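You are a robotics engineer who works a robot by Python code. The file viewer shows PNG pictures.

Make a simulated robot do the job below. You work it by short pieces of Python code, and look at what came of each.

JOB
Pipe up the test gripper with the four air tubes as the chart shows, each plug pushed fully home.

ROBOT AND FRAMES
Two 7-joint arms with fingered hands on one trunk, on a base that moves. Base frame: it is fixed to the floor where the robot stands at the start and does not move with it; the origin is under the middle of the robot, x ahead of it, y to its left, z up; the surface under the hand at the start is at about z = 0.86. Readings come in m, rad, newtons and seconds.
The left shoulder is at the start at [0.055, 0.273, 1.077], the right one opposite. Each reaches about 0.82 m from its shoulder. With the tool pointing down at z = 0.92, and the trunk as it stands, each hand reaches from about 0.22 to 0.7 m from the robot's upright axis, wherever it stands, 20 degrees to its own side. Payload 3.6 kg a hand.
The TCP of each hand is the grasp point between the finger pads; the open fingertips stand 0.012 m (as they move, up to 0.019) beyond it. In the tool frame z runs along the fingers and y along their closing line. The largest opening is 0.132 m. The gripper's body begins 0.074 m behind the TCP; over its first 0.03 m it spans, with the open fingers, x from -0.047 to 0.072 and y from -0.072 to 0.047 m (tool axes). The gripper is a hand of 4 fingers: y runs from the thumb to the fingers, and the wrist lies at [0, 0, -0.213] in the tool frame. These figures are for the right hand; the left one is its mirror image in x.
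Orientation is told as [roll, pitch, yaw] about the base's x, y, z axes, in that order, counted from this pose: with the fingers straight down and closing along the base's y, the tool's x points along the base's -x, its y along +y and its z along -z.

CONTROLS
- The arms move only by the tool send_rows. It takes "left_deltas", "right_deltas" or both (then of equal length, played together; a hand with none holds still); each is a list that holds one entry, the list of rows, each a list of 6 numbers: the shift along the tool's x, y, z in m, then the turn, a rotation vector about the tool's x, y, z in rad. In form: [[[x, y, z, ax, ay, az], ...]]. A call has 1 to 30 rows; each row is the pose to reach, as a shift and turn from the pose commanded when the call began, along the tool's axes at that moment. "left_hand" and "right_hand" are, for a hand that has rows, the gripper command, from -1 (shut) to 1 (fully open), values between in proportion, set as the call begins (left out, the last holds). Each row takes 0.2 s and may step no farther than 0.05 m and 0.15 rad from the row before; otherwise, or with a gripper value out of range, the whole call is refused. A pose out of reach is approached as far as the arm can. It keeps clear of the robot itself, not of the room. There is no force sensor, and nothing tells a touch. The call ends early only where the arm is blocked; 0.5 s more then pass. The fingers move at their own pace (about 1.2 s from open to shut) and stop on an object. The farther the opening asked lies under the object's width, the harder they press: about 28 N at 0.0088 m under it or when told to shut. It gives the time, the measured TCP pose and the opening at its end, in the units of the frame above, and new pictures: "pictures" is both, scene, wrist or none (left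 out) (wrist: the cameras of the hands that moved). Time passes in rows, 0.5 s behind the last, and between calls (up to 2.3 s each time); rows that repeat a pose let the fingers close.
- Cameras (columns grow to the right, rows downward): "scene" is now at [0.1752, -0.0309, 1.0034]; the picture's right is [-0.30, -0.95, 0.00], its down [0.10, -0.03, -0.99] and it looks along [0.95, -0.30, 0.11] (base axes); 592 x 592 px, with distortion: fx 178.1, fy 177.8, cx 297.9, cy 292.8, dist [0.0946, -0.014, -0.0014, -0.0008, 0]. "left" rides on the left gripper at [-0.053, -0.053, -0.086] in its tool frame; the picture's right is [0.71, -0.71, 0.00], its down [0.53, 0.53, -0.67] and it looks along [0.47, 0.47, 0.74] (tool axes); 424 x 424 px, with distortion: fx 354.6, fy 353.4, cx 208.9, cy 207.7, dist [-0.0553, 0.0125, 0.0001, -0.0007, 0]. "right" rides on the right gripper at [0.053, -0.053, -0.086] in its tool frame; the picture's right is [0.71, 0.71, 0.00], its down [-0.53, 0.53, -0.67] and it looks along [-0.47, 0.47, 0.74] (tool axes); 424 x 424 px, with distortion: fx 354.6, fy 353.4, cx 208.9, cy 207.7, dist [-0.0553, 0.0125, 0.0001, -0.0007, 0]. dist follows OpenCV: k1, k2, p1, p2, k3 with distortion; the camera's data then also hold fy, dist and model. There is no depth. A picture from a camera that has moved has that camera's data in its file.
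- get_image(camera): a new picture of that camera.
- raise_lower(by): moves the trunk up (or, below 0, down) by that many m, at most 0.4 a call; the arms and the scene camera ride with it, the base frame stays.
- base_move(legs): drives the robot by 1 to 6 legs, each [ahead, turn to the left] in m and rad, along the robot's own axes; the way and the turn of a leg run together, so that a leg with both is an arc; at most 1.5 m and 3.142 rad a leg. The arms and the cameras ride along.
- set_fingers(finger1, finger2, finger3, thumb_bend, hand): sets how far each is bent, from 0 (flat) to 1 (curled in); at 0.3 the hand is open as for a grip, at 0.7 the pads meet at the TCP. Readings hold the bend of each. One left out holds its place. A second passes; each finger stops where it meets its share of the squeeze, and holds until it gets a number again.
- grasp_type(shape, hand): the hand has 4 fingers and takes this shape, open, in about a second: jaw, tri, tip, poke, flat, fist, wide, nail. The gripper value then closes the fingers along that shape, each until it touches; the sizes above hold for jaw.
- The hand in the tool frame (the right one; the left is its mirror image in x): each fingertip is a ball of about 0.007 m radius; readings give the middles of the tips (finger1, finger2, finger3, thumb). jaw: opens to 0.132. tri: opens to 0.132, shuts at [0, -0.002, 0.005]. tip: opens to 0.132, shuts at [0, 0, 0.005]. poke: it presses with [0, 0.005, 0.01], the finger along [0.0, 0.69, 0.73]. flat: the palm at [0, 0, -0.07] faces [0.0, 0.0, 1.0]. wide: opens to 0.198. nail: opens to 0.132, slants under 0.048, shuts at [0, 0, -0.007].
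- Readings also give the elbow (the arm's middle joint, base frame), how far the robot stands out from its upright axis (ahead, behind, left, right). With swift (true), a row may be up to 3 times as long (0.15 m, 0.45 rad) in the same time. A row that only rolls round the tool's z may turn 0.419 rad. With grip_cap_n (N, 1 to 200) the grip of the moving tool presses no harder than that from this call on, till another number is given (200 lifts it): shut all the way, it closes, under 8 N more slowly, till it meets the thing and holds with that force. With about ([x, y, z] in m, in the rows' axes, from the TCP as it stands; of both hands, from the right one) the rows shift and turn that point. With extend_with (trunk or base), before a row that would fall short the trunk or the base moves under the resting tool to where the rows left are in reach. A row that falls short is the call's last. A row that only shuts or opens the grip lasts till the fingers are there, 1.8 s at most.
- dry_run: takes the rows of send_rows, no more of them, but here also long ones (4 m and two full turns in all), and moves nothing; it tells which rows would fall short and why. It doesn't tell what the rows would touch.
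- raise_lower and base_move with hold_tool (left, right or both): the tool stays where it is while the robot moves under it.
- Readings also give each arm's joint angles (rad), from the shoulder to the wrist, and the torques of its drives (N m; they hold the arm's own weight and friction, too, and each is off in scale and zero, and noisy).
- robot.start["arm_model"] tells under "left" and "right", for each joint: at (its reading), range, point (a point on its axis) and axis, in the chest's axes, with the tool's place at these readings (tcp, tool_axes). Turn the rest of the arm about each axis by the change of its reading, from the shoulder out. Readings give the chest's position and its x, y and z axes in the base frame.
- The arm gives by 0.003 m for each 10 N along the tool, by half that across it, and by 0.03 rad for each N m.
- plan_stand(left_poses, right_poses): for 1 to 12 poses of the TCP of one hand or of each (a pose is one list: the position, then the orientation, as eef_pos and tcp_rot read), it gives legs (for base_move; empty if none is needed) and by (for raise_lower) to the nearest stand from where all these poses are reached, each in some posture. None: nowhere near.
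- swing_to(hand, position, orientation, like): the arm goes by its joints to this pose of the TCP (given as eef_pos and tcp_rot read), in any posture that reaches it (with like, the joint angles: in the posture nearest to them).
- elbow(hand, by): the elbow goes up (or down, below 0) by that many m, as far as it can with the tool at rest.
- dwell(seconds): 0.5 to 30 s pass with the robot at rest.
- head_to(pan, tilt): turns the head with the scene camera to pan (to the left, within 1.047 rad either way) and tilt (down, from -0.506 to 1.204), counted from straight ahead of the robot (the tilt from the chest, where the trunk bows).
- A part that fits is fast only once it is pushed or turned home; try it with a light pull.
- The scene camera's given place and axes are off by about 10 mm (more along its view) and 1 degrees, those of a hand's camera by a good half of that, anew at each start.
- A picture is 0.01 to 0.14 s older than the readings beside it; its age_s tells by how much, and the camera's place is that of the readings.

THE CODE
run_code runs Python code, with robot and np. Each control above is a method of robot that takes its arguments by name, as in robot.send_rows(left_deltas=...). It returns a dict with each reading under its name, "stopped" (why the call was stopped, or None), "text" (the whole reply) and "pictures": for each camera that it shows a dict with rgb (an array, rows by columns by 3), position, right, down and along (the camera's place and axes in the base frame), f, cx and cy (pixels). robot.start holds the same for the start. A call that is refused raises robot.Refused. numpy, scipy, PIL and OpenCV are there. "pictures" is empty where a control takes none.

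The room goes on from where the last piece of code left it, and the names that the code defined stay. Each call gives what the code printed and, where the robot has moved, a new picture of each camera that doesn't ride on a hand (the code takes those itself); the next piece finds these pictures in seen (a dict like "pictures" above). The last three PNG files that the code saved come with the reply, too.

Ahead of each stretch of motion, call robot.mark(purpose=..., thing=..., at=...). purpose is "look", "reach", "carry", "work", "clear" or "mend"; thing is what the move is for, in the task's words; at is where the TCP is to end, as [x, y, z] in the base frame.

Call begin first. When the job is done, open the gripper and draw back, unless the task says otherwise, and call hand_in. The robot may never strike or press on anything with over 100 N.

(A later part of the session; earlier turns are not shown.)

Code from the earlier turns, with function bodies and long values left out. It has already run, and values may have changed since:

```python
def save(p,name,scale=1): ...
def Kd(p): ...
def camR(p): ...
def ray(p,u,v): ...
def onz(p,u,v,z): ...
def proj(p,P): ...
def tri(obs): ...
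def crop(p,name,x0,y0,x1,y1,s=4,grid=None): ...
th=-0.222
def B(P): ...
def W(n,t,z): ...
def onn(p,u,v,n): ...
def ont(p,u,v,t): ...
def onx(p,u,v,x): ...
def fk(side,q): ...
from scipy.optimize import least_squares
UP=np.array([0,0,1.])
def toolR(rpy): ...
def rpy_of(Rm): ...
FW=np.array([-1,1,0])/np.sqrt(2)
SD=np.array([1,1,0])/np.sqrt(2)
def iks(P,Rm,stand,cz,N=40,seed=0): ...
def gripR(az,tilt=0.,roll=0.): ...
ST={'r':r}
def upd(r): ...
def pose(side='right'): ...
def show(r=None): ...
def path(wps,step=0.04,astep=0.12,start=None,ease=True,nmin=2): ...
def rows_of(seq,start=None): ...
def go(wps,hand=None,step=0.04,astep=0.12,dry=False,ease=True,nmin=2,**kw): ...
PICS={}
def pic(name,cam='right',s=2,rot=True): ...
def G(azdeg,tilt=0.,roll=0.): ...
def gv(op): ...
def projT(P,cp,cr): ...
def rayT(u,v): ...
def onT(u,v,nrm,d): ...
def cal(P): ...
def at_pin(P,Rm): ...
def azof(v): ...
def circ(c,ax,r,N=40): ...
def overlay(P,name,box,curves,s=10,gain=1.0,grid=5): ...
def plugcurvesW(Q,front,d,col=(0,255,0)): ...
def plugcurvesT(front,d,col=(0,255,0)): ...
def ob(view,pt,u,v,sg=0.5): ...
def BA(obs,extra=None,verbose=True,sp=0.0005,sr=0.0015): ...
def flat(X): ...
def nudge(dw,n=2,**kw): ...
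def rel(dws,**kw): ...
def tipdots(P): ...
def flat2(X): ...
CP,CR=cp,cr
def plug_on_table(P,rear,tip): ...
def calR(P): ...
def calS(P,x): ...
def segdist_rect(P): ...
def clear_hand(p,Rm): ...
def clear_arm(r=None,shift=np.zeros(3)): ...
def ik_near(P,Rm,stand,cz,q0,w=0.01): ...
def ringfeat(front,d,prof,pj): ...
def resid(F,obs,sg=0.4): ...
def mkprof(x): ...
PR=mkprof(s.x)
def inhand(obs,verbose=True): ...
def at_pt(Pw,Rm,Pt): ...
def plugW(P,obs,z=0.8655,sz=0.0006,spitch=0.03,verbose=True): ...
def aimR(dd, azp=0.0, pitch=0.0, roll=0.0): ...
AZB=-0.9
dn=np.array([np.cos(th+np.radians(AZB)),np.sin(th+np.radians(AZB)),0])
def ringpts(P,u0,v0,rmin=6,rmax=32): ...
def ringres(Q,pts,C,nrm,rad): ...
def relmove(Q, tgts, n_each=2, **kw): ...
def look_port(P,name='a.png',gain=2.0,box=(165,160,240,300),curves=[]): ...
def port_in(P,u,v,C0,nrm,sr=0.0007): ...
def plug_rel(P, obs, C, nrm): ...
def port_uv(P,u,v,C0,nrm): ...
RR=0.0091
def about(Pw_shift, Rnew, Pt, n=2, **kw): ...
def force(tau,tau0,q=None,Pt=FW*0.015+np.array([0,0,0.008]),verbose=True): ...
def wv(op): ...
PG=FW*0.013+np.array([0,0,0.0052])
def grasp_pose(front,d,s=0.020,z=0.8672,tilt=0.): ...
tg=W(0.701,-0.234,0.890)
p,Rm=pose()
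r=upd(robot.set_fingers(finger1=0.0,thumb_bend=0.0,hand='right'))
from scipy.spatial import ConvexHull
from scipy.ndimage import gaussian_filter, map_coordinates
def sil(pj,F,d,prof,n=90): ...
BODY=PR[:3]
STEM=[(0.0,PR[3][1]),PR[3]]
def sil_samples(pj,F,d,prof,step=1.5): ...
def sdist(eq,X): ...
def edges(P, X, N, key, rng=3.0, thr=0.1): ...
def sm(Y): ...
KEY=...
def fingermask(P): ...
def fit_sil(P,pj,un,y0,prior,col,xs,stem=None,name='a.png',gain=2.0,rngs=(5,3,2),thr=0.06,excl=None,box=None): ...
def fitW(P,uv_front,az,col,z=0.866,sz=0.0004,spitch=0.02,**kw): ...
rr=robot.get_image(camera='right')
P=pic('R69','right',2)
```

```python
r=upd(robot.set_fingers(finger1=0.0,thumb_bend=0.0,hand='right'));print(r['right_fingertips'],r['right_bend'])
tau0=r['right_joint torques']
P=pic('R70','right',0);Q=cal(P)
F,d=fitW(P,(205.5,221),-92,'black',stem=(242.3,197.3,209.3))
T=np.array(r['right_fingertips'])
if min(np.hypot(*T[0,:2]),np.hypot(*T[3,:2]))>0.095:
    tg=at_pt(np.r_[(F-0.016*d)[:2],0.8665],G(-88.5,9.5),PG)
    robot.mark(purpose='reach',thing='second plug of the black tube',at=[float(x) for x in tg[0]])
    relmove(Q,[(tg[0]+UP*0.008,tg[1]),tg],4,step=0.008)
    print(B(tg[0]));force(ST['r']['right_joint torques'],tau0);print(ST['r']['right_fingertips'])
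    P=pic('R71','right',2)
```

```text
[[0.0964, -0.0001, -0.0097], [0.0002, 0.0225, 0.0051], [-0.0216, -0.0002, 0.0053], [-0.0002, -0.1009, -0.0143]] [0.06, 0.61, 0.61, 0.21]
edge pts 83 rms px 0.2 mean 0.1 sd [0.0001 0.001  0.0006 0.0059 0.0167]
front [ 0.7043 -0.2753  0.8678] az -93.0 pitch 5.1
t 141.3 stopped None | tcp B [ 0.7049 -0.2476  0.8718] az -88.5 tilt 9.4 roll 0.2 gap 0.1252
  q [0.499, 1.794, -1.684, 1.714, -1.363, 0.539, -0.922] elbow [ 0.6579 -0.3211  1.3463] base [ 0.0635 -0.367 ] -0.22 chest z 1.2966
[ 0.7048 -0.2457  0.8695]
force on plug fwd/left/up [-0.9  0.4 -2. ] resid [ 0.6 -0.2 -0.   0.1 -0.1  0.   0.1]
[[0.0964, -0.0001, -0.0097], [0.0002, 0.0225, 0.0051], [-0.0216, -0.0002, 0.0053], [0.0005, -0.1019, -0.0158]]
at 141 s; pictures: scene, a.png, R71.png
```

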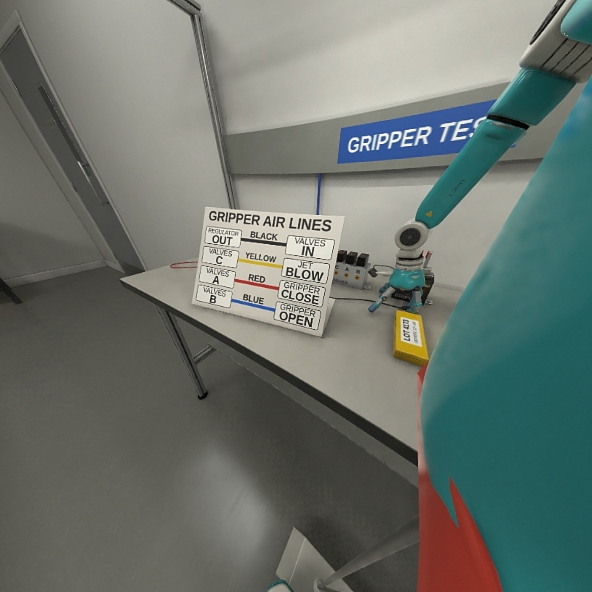

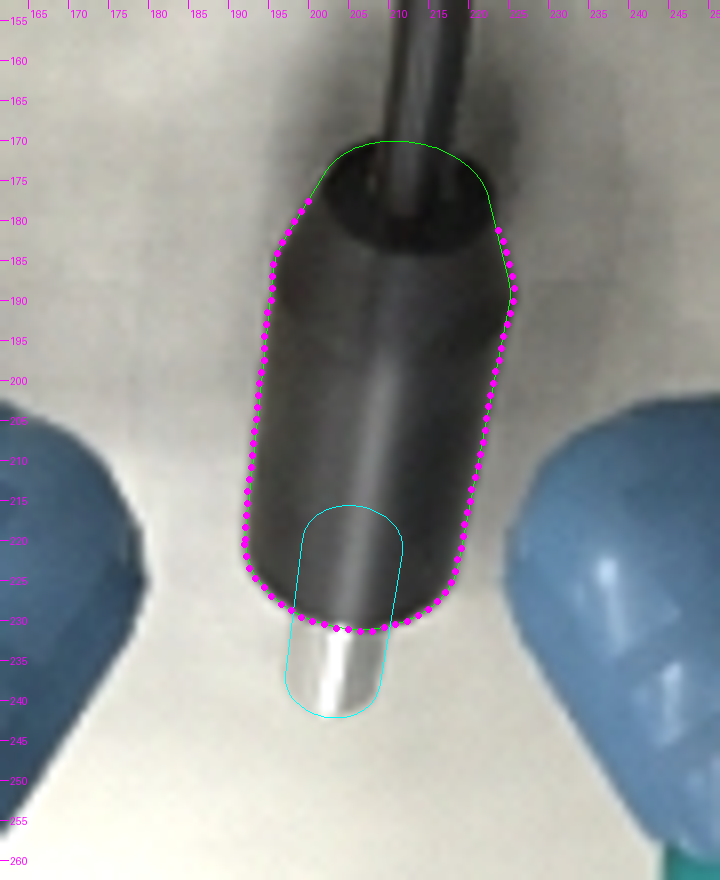

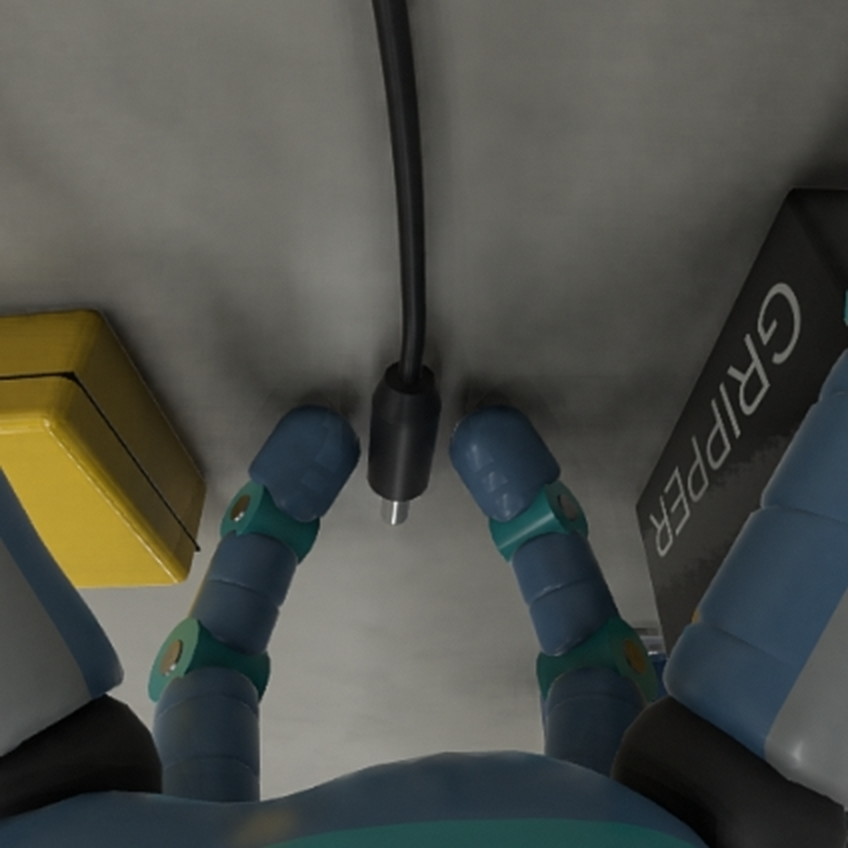

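```python
def fitT(P,col,y0=(0,0.17,0.028,0,0.012),zpin=(0.010,0.004),fwpin=0.0098,pitch=None,**kw):
    pj=lambda X:projT(X,CP,CR)[0]
    def un(y): return FW*y[2]+SD*y[3]+np.array([0,0,y[4]]),(FW*np.cos(y[0])+SD*np.sin(y[0]))*np.cos(y[1])+np.array([0,0,1.])*np.sin(y[1])
    def zp(y): fr,dd=un(y);return (fr-dd*(y[2]-fwpin)/(dd@FW))
    def pr(y): return np.array([(zp(y)[2]-zpin[0])/zpin[1]]+([(np.degrees(y[1])-pitch[0])/pitch[1]] if pitch else []))
    y=fit_sil(P,pj,un,y0,pr,col,[.03,.03,.001,.001,.001],**kw);fr,dd=un(y)
    print('yaw',round(np.degrees(y[0]),1),'level at tilt',round(np.degrees(y[1]),1),'front fw/side/z',y[2:].round(4),'axis at pinch side/z',round(zp(y)@SD,4),round(zp(y)[2],4))
    return fr,dd
P=PICS['R71'];Q=cal(P);print(B(Q['pa']))
F2,d2=fitW(P,(199.5,238),-92,'black',stem=(262.3,190.5,204))
fr,dd=fitT(P,'black',y0=(-0.07,0.1,0.028,0,0.009),zpin=(0.008,0.01),stem=(262.3,190.5,204),name='b.png')
for T in P['tips']: print('tip',B(Q['pa']+Q['Ra']@T))
```

```text
[ 0.7046 -0.2472  0.8717]
edge pts 95 rms px 0.23 mean 0.08 sd [0.0001 0.0008 0.0005 0.0056 0.0152]
front [ 0.7038 -0.2747  0.8693] az -93.3 pitch 4.6
edge pts 96 rms px 0.22 mean -0.0 sd [0.0055 0.0145 0.0007 0.0001 0.0006]
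yaw -4.9 level at tilt 4.9 front fw/side/z [ 0.0262 -0.0015  0.0064] axis at pinch side/z -0.0001 0.005
tip [ 0.7707 -0.1764  0.8702]
tip [ 0.7211 -0.2631  0.8693]
tip [ 0.6896 -0.2634  0.869 ]
tip [ 0.6308 -0.1752  0.8753]
at 141 s; pictures: a.png, b.png
```

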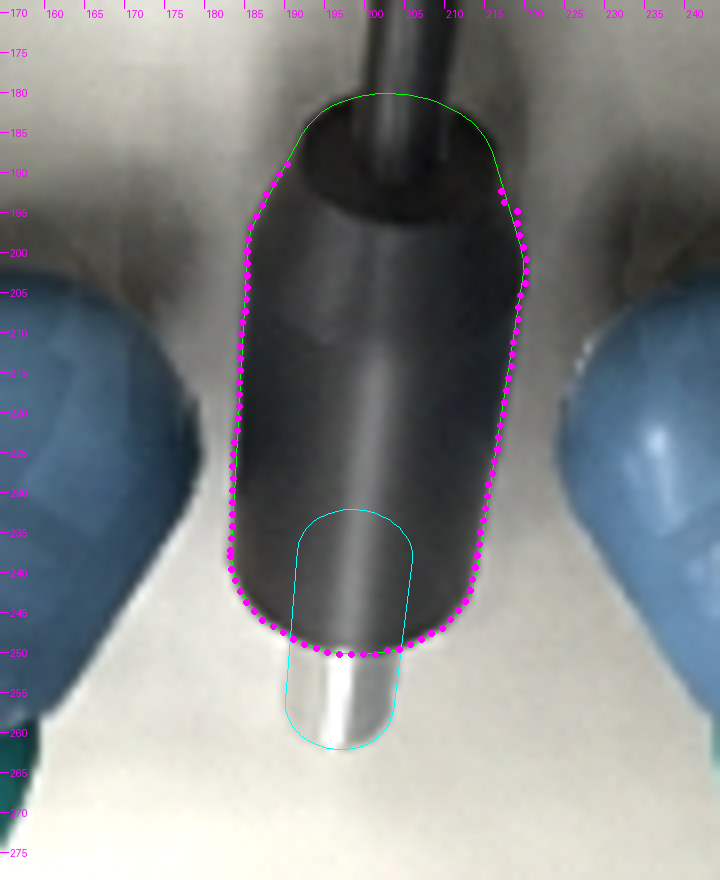

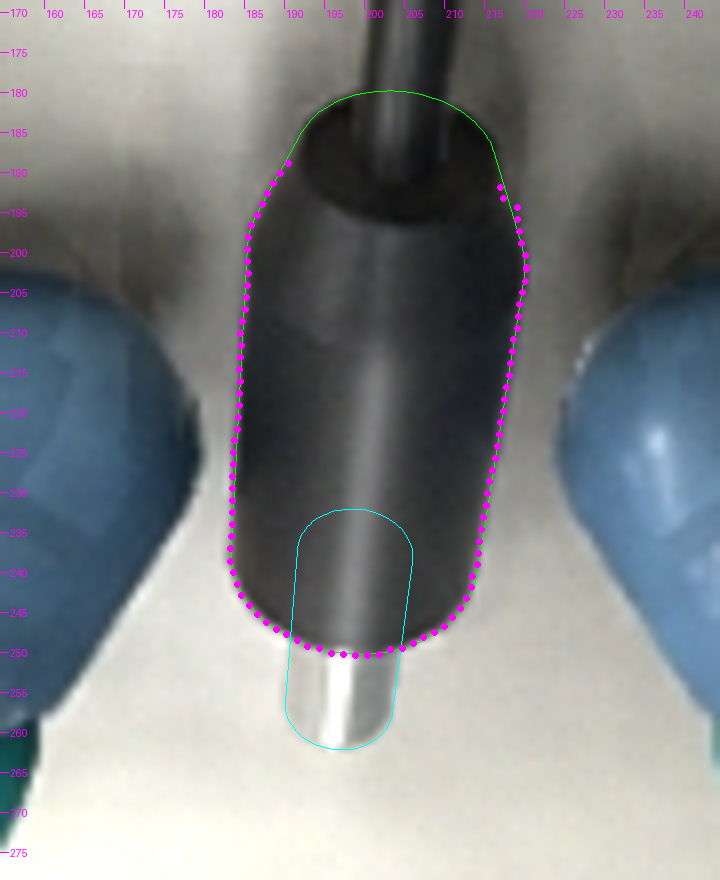

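```python
F0=W(0.701,-0.26,0.866)
for k in ['R61','R62','R64','R65']:
    P=PICS[k];Q=cal(P);uv=proj(Q,F0[None])[0]
    print(k,uv)
    try: fitW(P,uv,-89,'black',sz=0.01,spitch=1,name=k+'f.png',rngs=(6,4,2))
    except Exception as e: print(e)
```

```text
R61 [224.2623 224.2832]
edge pts 50 rms px 0.1 mean 0.0 sd [0.0003 0.003  0.0026 0.0132 0.0792]
front [ 0.7016 -0.2628  0.8674] az -88.5 pitch 0.4
R62 [201.0401 214.007 ]
edge pts 89 rms px 0.14 mean -0.0 sd [0.0001 0.001  0.0008 0.0073 0.048 ]
front [ 0.7013 -0.2655  0.8652] az -88.5 pitch 0.0
R64 [202.3664 217.7473]
edge pts 88 rms px 0.29 mean 0.01 sd [0.0001 0.001  0.0009 0.0076 0.0489]
front [ 0.7011 -0.2654  0.8658] az -88.6 pitch 0.4
R65 [202.0581 240.5508]
edge pts 94 rms px 0.25 mean -0.01 sd [0.0001 0.001  0.0007 0.007  0.0408]
front [ 0.7011 -0.2669  0.8643] az -88.6 pitch 1.2
at 141 s; pictures: R62f.png, R64f.png, R65f.png
```

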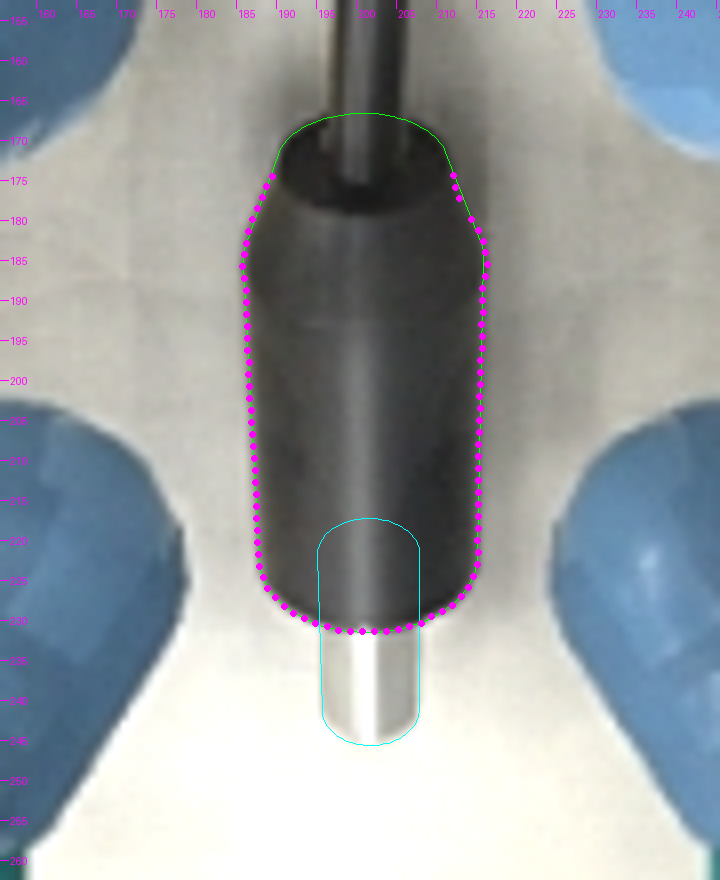

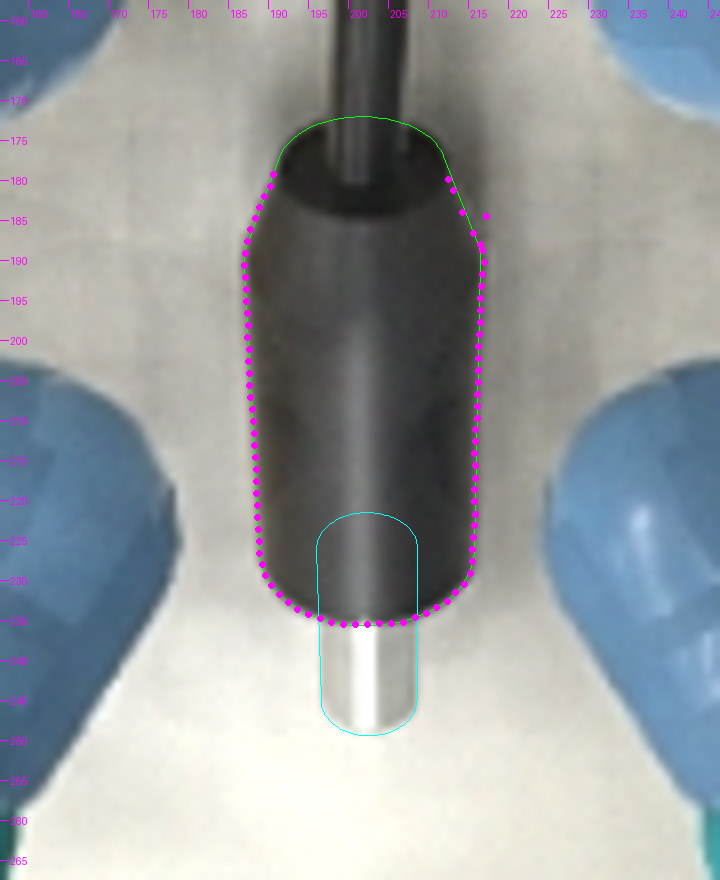

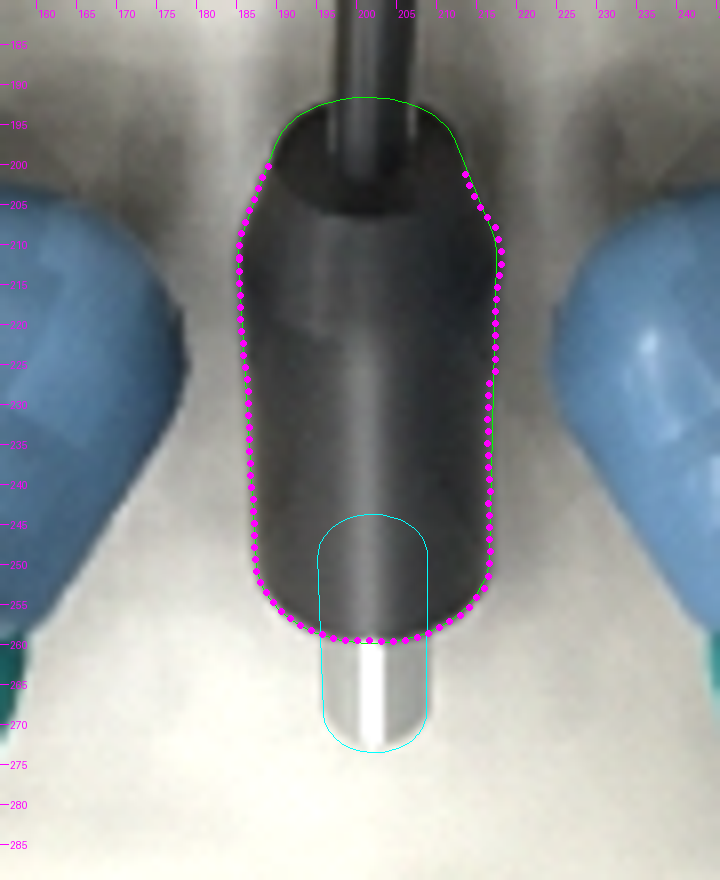

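```python
p,Rm=pose();f=Rm@FW;f[2]=0;f/=np.linalg.norm(f)
rel([-f*0.003-UP*0.001]*2)
r=upd(robot.set_fingers(finger2=0.70,finger3=0.70,hand='right'));show();print(r['right_fingertips'],r['right_bend'])
P=pic('R72','right',2)
fr,dd=fitT(P,'black',y0=(-0.07,0.05,0.028,0,0.010),zpin=(0.010,0.01))
```

```text
t 141.7 stopped None | tcp B [ 0.7054 -0.247   0.8699] az -88.3 tilt 9.7 roll 0.2 gap 0.1252
  q [0.503, 1.789, -1.681, 1.709, -1.365, 0.55, -0.918] elbow [ 0.6567 -0.32    1.3432] base [ 0.0635 -0.367 ] -0.22 chest z 1.2974
t 142.6 stopped None | tcp B [ 0.7045 -0.246   0.8717] az -88.3 tilt 9.8 roll 0.1 gap 0.1252
  q [0.504, 1.792, -1.679, 1.71, -1.36, 0.557, -0.925] elbow [ 0.6588 -0.3182  1.3458] base [ 0.0635 -0.367 ] -0.22 chest z 1.2974
[[0.0964, -0.0001, -0.0097], [-0.0004, 0.0183, 0.0065], [-0.0202, -0.0001, 0.0066], [0.0005, -0.1019, -0.0158]] [0.06, 0.63, 0.62, 0.15]
edge pts 71 rms px 0.25 mean -0.02 sd [0.0066 0.0384 0.001  0.0001 0.0008]
yaw -6.3 level at tilt 5.4 front fw/side/z [ 0.0277 -0.0024  0.009 ] axis at pinch side/z -0.0005 0.0072
at 143 s; pictures: scene, R72.png, a.png
```

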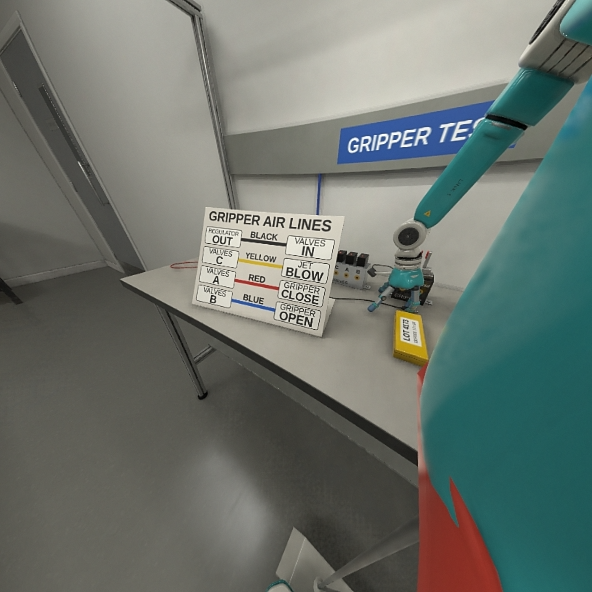

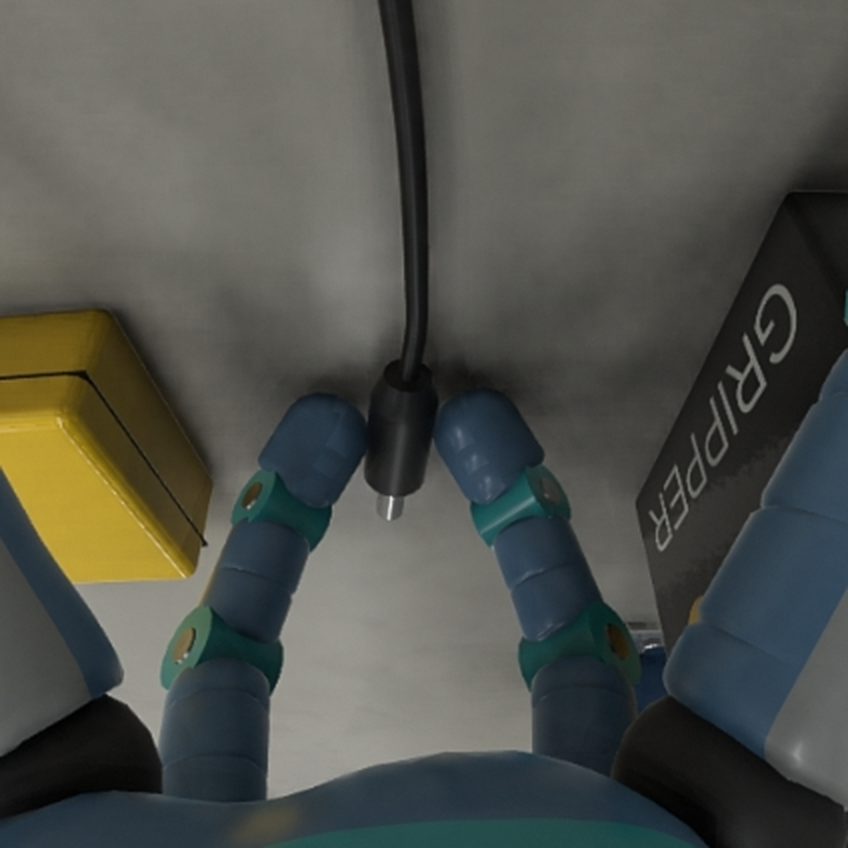

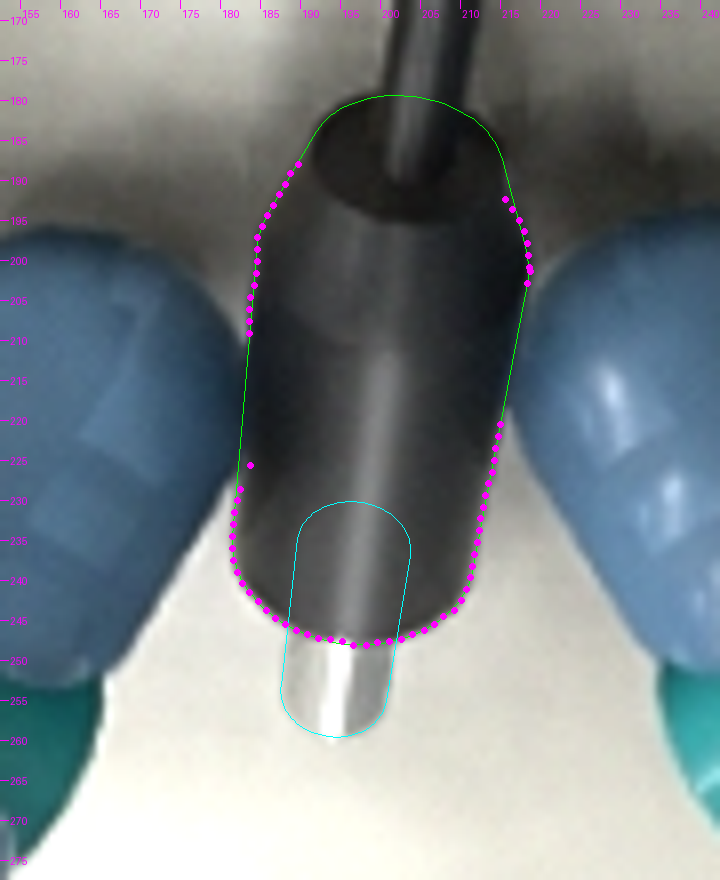

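```python
P=pic('R73','right',0)
print(np.abs(np.asarray(P['rgb']).astype(float)-np.asarray(PICS['R72']['rgb']))[190:300,130:280].mean())
r=upd(robot.set_fingers(finger2=0.70,finger3=0.70,hand='right'));show();print(r['right_fingertips'],r['right_bend'])
P=pic('R74','right',2)
fr,dd=fitT(P,'black',y0=(-0.07,0.05,0.027,0,0.010),zpin=(0.010,0.01))
```

```text
2.9224646464646464
t 143.7 stopped None | tcp B [ 0.7042 -0.2459  0.8733] az -88.4 tilt 9.7 roll 0.2 gap 0.1252
  q [0.506, 1.798, -1.679, 1.714, -1.361, 0.56, -0.92] elbow [ 0.6553 -0.3201  1.3497] base [ 0.0635 -0.367 ] -0.22 chest z 1.2961
[[0.0964, -0.0001, -0.0097], [-0.0001, 0.0151, 0.0084], [-0.0177, 0.0003, 0.0087], [0.0005, -0.1019, -0.0158]] [0.06, 0.63, 0.62, 0.16]
edge pts 57 rms px 0.21 mean -0.0 sd [0.0066 0.0489 0.0014 0.0001 0.0011]
yaw -3.0 level at tilt 4.8 front fw/side/z [ 0.0286 -0.0018  0.0122] axis at pinch side/z -0.0009 0.0106
at 144 s; pictures: scene, R74.png, a.png
```

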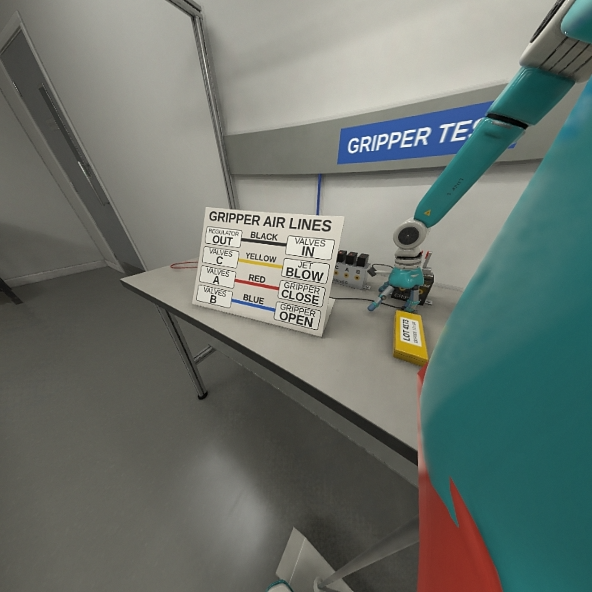

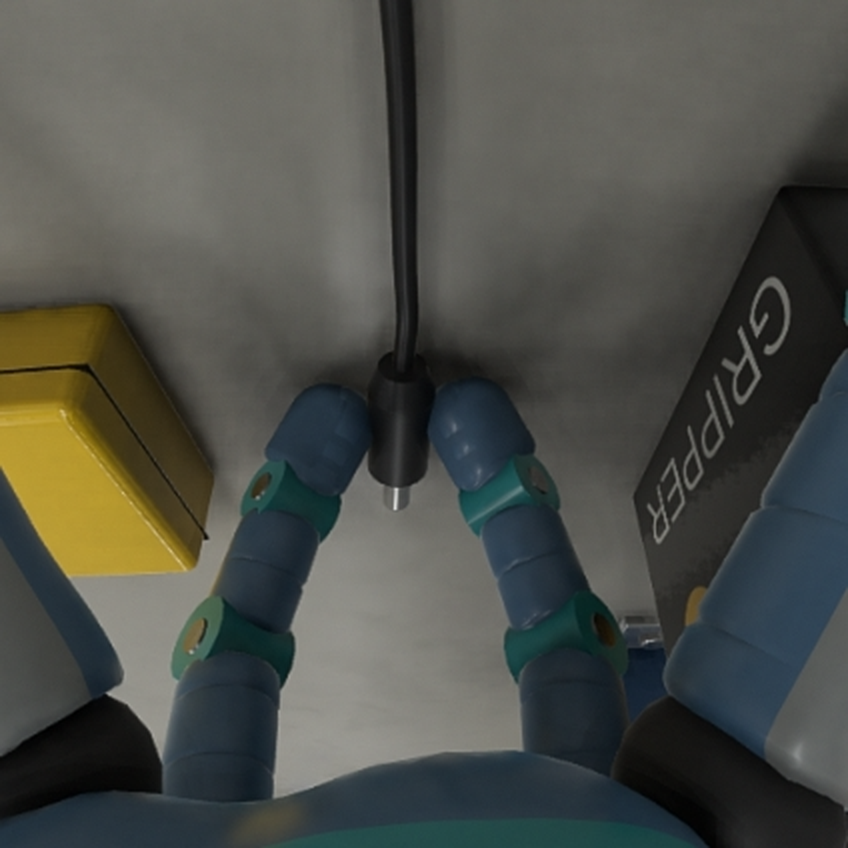

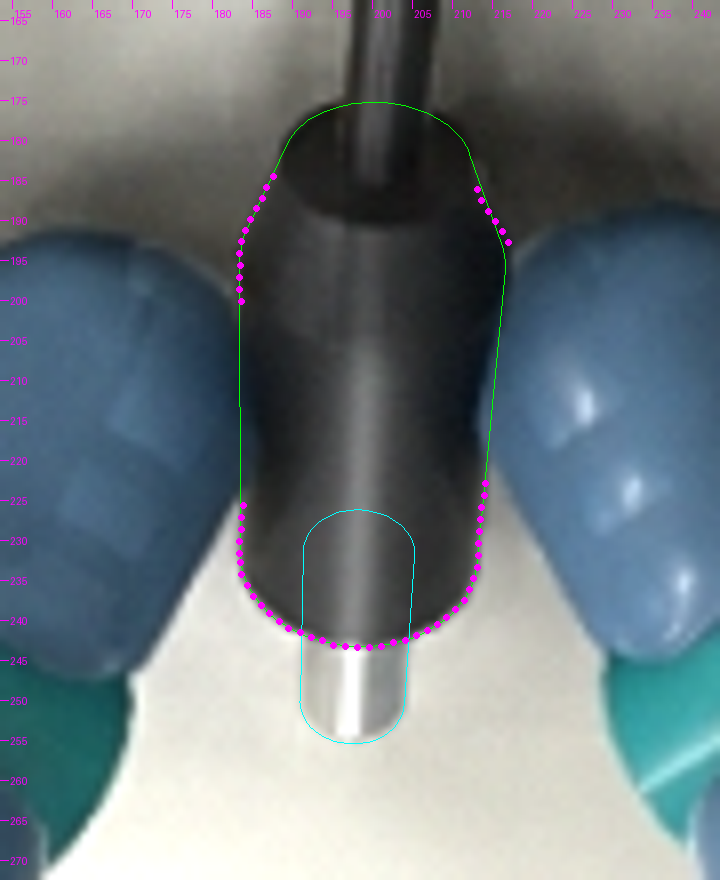

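```python
p,Rm=pose()
wps=[(p+UP*0.012,Rm),(W(0.702,-0.235,0.915),G(-78,5)),(W(0.698,-0.17,0.928),G(-35,3)),(W(0.698,-0.10,0.928),G(-5,2))]
end=(W(0.700,0.030,0.922),G(2,4))
for w in wps+[end]: print(clear_hand(*w))
go(wps+[end],dry=True)
robot.mark(purpose='carry',thing='second plug of the black tube',at=[float(x) for x in W(0.716,0.032,0.912)])
go(wps,step=0.025,astep=0.12)
P=pic('R75','right',2);print(ST['r']['right_fingertips'])
fr,dd=fitT(P,'black',y0=(-0.05,0.05,0.028,0,0.012),zpin=(0.011,0.003))
```

```text
{'wrist': 0.121, 'neck': 0.154, 'palm': 0.167, 'cam': 0.149, 'f1': 0.267, 'th': 0.156}
{'wrist': 0.123, 'neck': 0.147, 'palm': 0.155, 'cam': 0.119, 'f1': 0.231, 'th': 0.136}
{'wrist': 0.075, 'neck': 0.095, 'palm': 0.105, 'cam': 0.056, 'f1': 0.144, 'th': 0.126}
{'wrist': 0.036, 'neck': 0.056, 'palm': 0.074, 'cam': 0.031, 'f1': 0.111, 'th': 0.123}
{'wrist': 0.04, 'neck': 0.065, 'palm': 0.087, 'cam': 0.047, 'f1': 0.131, 'th': 0.109}
18 rows; every row is in reach
right fingertips at the last pose, as now bent (base frame): [[0.634, -0.044, 0.924], [0.702, -0.115, 0.912], [0.7, -0.138, 0.912], [0.604, -0.181, 0.928]]
t 147.2 stopped None | tcp B [ 0.6966 -0.0972  0.923 ] az -4.8 tilt 2.0 roll 0.1 gap 0.1251
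  q [0.642, 1.752, -1.443, 1.658, -1.415, 0.75, -2.257] elbow [ 0.6537 -0.2997  1.3472] base [ 0.0635 -0.367 ] -0.22 chest z 1.2981
[[0.0964, -0.0001, -0.0097], [0.0002, 0.0142, 0.0097], [-0.0179, 0.0001, 0.0108], [0.0005, -0.1019, -0.0158]]
edge pts 56 rms px 0.13 mean 0.0 sd [0.0057 0.0523 0.0011 0.0001 0.0008]
yaw -0.3 level at tilt -1.7 front fw/side/z [ 0.0257 -0.0011  0.0108] axis at pinch side/z -0.0011 0.0112
at 147 s; pictures: scene, R75.png, a.png
```

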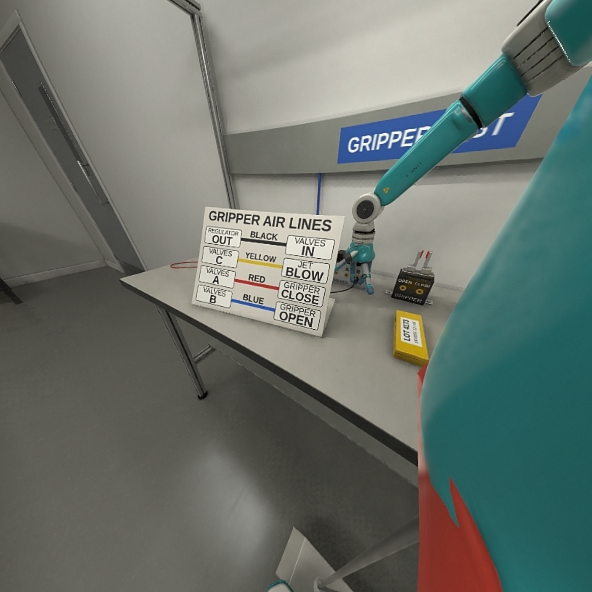

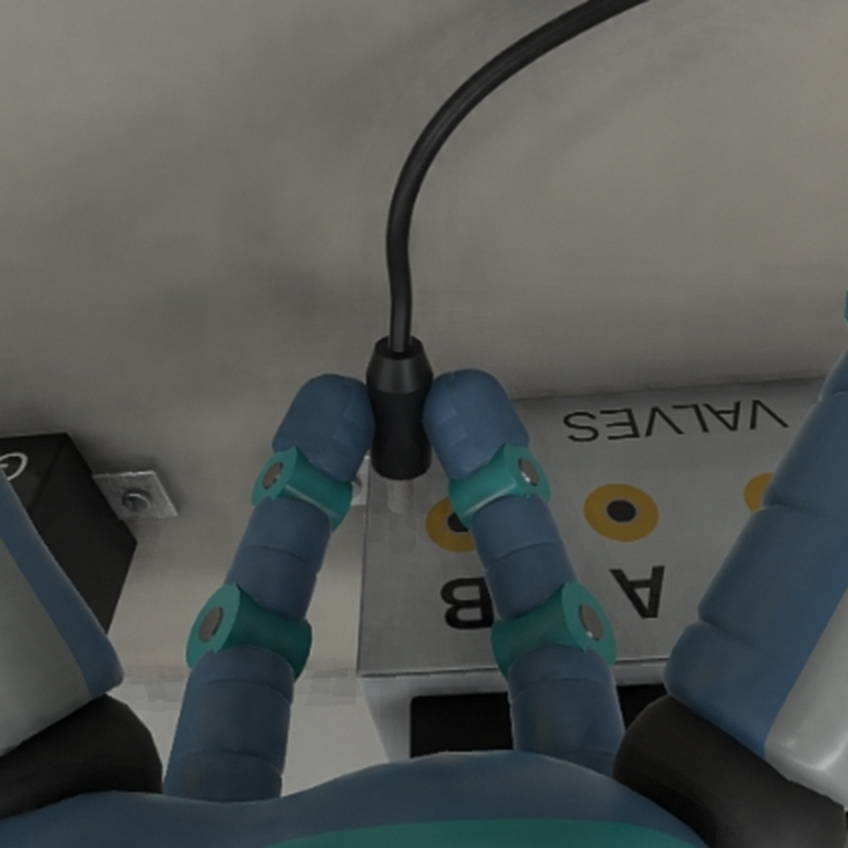

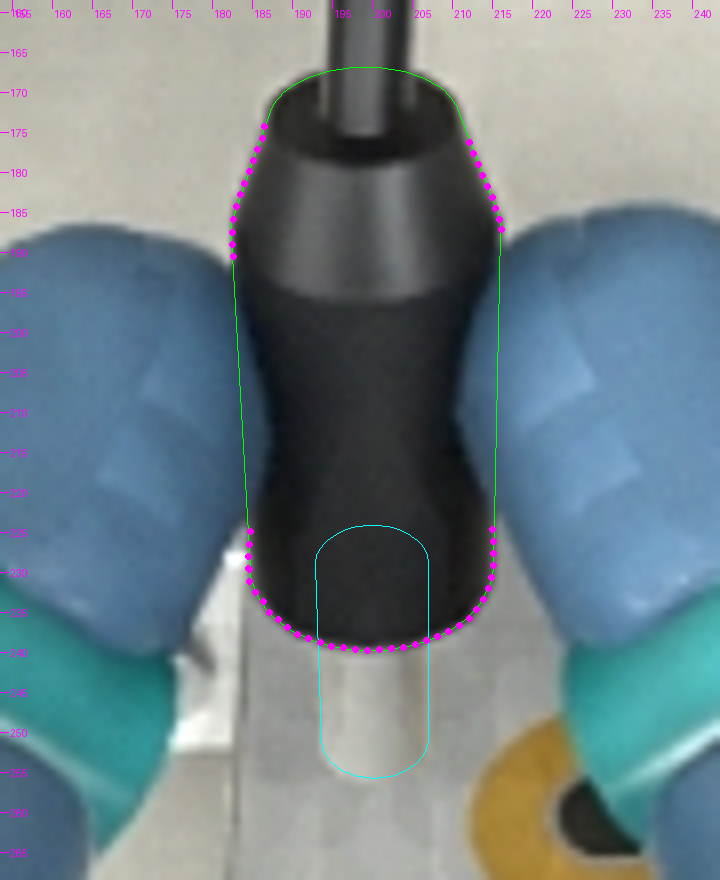

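```python
PORT={'OUT':W(0.7545,0.166,0.9035),'IN':W(0.756,0.032,0.9035),'C':W(0.757,-0.010,0.9035),'A':W(0.758,-0.049,0.9035),'B':W(0.759,-0.088,0.9035),'OPEN':W(0.759,-0.233,0.9035),'CLOSE':W(0.759,-0.277,0.9035),'BLOW':W(0.761,-0.424,0.9035)}
P=PICS['R75'];Q=cal(P)
CA,n_=port_in(P,310.5,256,PORT['A'],dn,sr=0.005);print('A',B(CA),n_)
Rt=aimR(dd,AZB,2.0)
TIP=fr+dd*PR[3][0]
tg=at_pt(PORT['IN']-dn*0.012+UP*0.004,Rt,TIP);print(B(tg[0]),clear_hand(*tg))
relmove(Q,[(W(0.700,-0.01,0.921),Rt),tg],4,step=0.03)
P=pic('R76','right',2);Q=cal(P)
fr,dd=fitT(P,'black',y0=(-0.0,0.0,0.026,0,0.011),zpin=(0.011,0.002))
print(proj(Q,PORT['IN'][None]))
```

```text
A [ 0.7617 -0.0494  0.9   ] 72
hand az -0.6 tilt 0.3
[0.7054 0.0338 0.9177] {'wrist': 0.058, 'neck': 0.081, 'palm': 0.1, 'cam': 0.057, 'f1': 0.14, 'th': 0.113}
t 148.8 stopped None | tcp B [0.7054 0.0331 0.9199] az -0.9 tilt 0.3 roll 0.2 gap 0.1251
  q [0.853, 1.403, -1.419, 1.121, -1.299, 1.007, -2.519] elbow [ 0.6316 -0.2093  1.2803] base [ 0.0635 -0.367 ] -0.22 chest z 1.2949
edge pts 55 rms px 0.2 mean -0.04 sd [0.0065 0.0563 0.0011 0.0001 0.0008]
yaw 1.2 level at tilt -2.5 front fw/side/z [ 0.0264 -0.0008  0.0115] axis at pinch side/z -0.0012 0.0123
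[[203.2581 257.5   ]]
at 149 s; pictures: scene, R76.png, a.png
```

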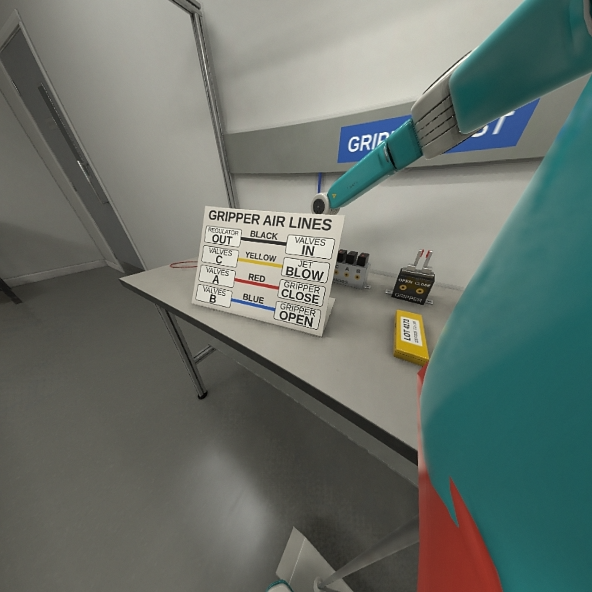

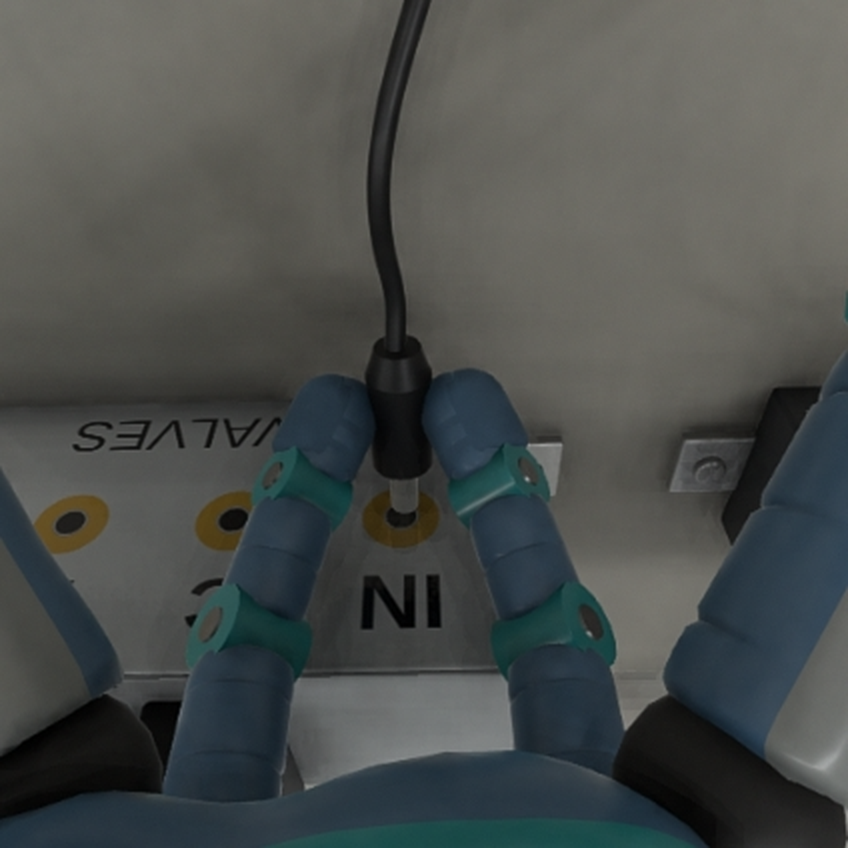

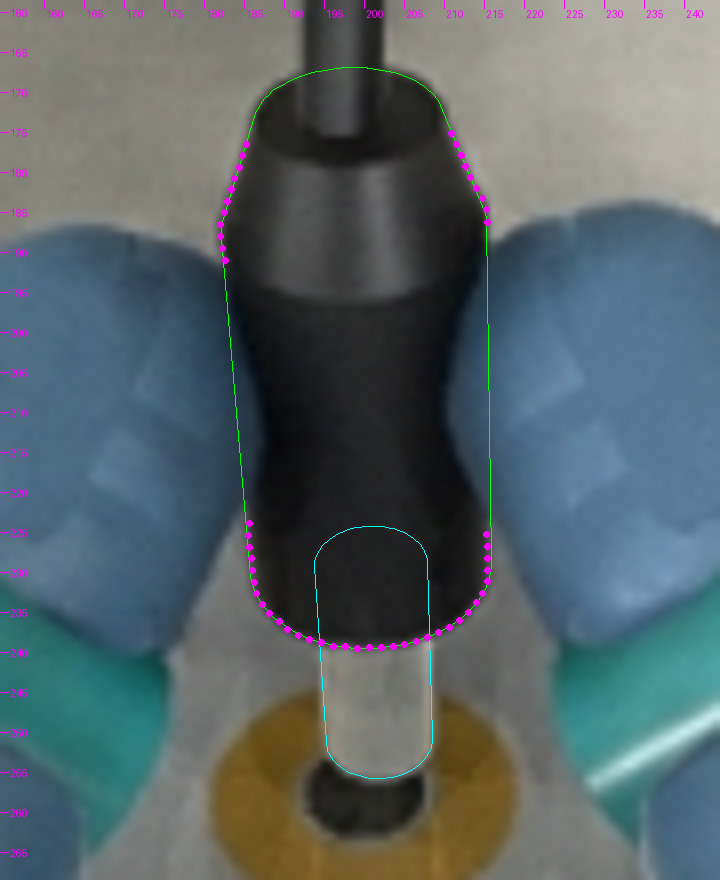

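```python
def ringfit(P,u,v,C0,nrm=None,free_r=False):
    # centre of the ring as a ray: fit at the depth of C0, radius free
    nrm=dn if nrm is None else nrm
    Q=cal(P);pts=ringpts(P,u,v,rmin=8);lf=np.cross(UP,nrm)
    s=least_squares(lambda x:ringres(Q,pts,C0+lf*x[0]+UP*x[1],nrm,x[2])/0.00015,[0,0,RR],x_scale=0.001,loss='cauchy')
    C=C0+lf*s.x[0]+UP*s.x[1];return C,s.x[2],len(pts),proj(Q,C[None])[0]
P5,P6=PICS['R75'],PICS['R76'];Q5,Q6=cal(P5),cal(P6)
a5=ringfit(P5,310.5,256,PORT['A']);a6=ringfit(P6,36,262,PORT['A']);i6=ringfit(P6,200,258.5,PORT['IN'])
for x in (a5,a6,i6): print(B(x[0]),x[1:])
def tri2(obs):
    A=np.zeros((3,3));b=np.zeros(3)
    for Q,uv in obs:
        o,r_=ray(Q,*uv);r_=r_/np.linalg.norm(r_);M=np.eye(3)-np.outer(r_,r_);A+=M;b+=M@o
    return np.linalg.solve(A,b)
X=tri2([(Q5,a5[3]),(Q6,a6[3])]);print('A tri',B(X),proj(Q5,X[None]),proj(Q6,X[None]))
look_port(P6,'a.png',1.8,(20,180,140,230));look_port(P5,'b.png',1.8,(260,170,400,220))
```

```text
[ 0.758  -0.0504  0.9029] (np.float64(0.00887033045533554), 72, array([310.0024, 255.2569]))
[ 0.758  -0.0479  0.9025] (np.float64(0.008680812188025931), 61, array([ 34.9436, 260.9791]))
[0.756  0.0305 0.9037] (np.float64(0.008737085567001469), 58, array([200.0323, 257.9114]))
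A tri [ 0.7608 -0.0496  0.9005] [[309.9841 254.8246]] [[ 34.8963 261.4262]]
at 149 s; pictures: a.png, b.png
```

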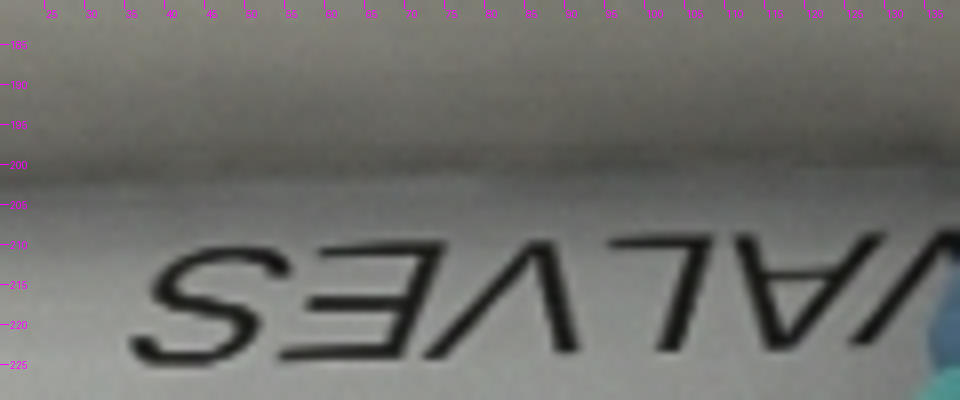

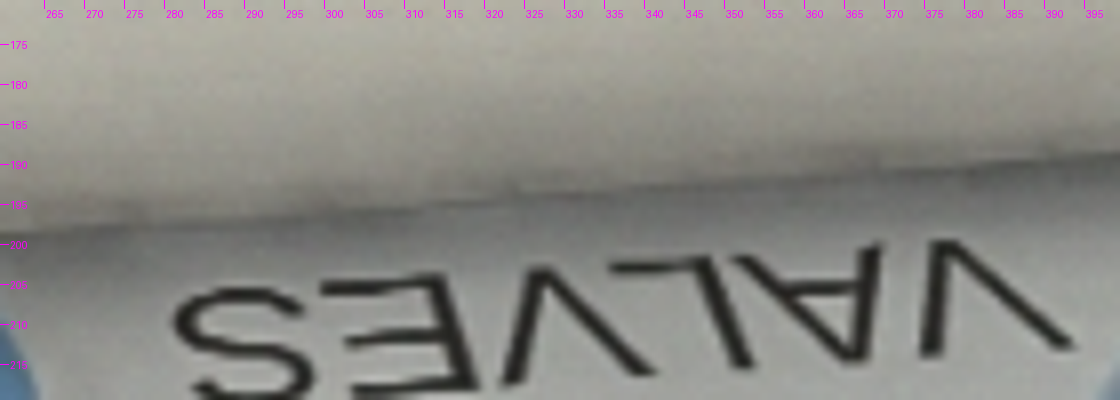

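```python
for Q,uv in [(Q6,(30,202)),(Q6,(120,200)),(Q5,(270,198.3)),(Q5,(390,189.3))]: print(B(onz(Q,*uv,0.8603)))
for n_ in (0.756,0.758,0.760,0.762):
    C,r_,k,uv=ringfit(P6,200,258.5,W(n_,0.031,0.9035-(n_-0.756)*0.86));print(B(C),round(r_,5))
print('tip now',B(Q6['pa']+Q6['Ra']@(fr+dd*PR[3][0])))
# the first port, as a reference for the ring's size
for k in ['R32','R33','R34','R36','R37']:
    Pk=PICS[k];Qk=cal(Pk);uv=proj(Qk,PORT['OUT'][None])[0]
    try: x=ringfit(Pk,*uv,PORT['OUT']);print(k,B(x[0]),x[1:3])
    except Exception as e: print(k,e)
```

```text
[ 0.7574 -0.0654  0.8603]
[ 0.7572 -0.0143  0.8603]
[ 0.7579 -0.0644  0.8603]
[0.7571 0.0043 0.8603]
[0.756  0.0305 0.9037] 0.00874
[0.758  0.0304 0.9021] 0.00888
[0.76   0.0304 0.9004] 0.00901
[0.762  0.0303 0.8988] 0.00915
tip now [0.7448 0.0317 0.9091]
R32 [0.7545 0.165  0.9035] (np.float64(0.009122675337759971), 72)
R33 [0.7545 0.166  0.9037] (np.float64(0.009011218124175305), 56)
R34 [0.7545 0.1652 0.905 ] (np.float64(0.00863615811738288), 25)
R36 [0.7545 0.1655 0.9044] (np.float64(0.009476978715828489), 15)
R37 [0.7545 0.166  0.9067] (np.float64(0.00566545659453201), 10)
at 149 s; pictures: none, as the robot has not moved
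```

```python
for k in ['R36','R37','R38','R40','R59']:
    Pk=PICS[k];Qk=cal(Pk);uv=proj(Qk,(PORT['OUT']-dn*0.004)[None])[0]
    try:
        Fk,dk=fitW(Pk,uv,0,'black',z=0.9035,sz=0.01,spitch=0.1,name=k+'f.png',gain=3.0,thr=0.03,rngs=(4,3,2))
        print(k,'crosses face at',B(Fk+dk*((PORT['OUT']-Fk)@dn)/(dk@dn)))
    except Exception as e: print(k,e)
save(PICS['R33'],'R33.png',2)
```

```text
edge pts 36 rms px 0.29 mean 0.02 sd [0.0016 0.0002 0.0011 0.0141 0.0697]
front [0.7513 0.1665 0.902 ] az -2.7 pitch 1.9
R36 crosses face at [0.7545 0.1663 0.9021]
edge pts 34 rms px 0.25 mean -0.0 sd [0.0013 0.0002 0.0009 0.0128 0.0545]
front [0.7517 0.1665 0.9008] az -2.2 pitch 1.0
R37 crosses face at [0.7545 0.1664 0.9008]
edge pts 36 rms px 0.57 mean 0.09 sd [0.0018 0.0002 0.0013 0.0133 0.0653]
front [0.7491 0.1659 0.9028] az 0.4 pitch -3.3
R38 crosses face at [0.7545 0.1659 0.9025]
edge pts 76 rms px 0.48 mean 0.02 sd [0.0015 0.0001 0.0008 0.0098 0.0485]
front [0.7554 0.1647 0.8997] az 2.1 pitch 5.6
R40 crosses face at [0.7545 0.1647 0.8996]
edge pts 71 rms px 0.59 mean -0.02 sd [0.002  0.0001 0.0014 0.014  0.1205]
front [0.7555 0.1667 0.9039] az 0.6 pitch 18.9
R59 crosses face at [0.7545 0.1667 0.9036]
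at 149 s; pictures: R40f.png, R59f.png, R33.png
```

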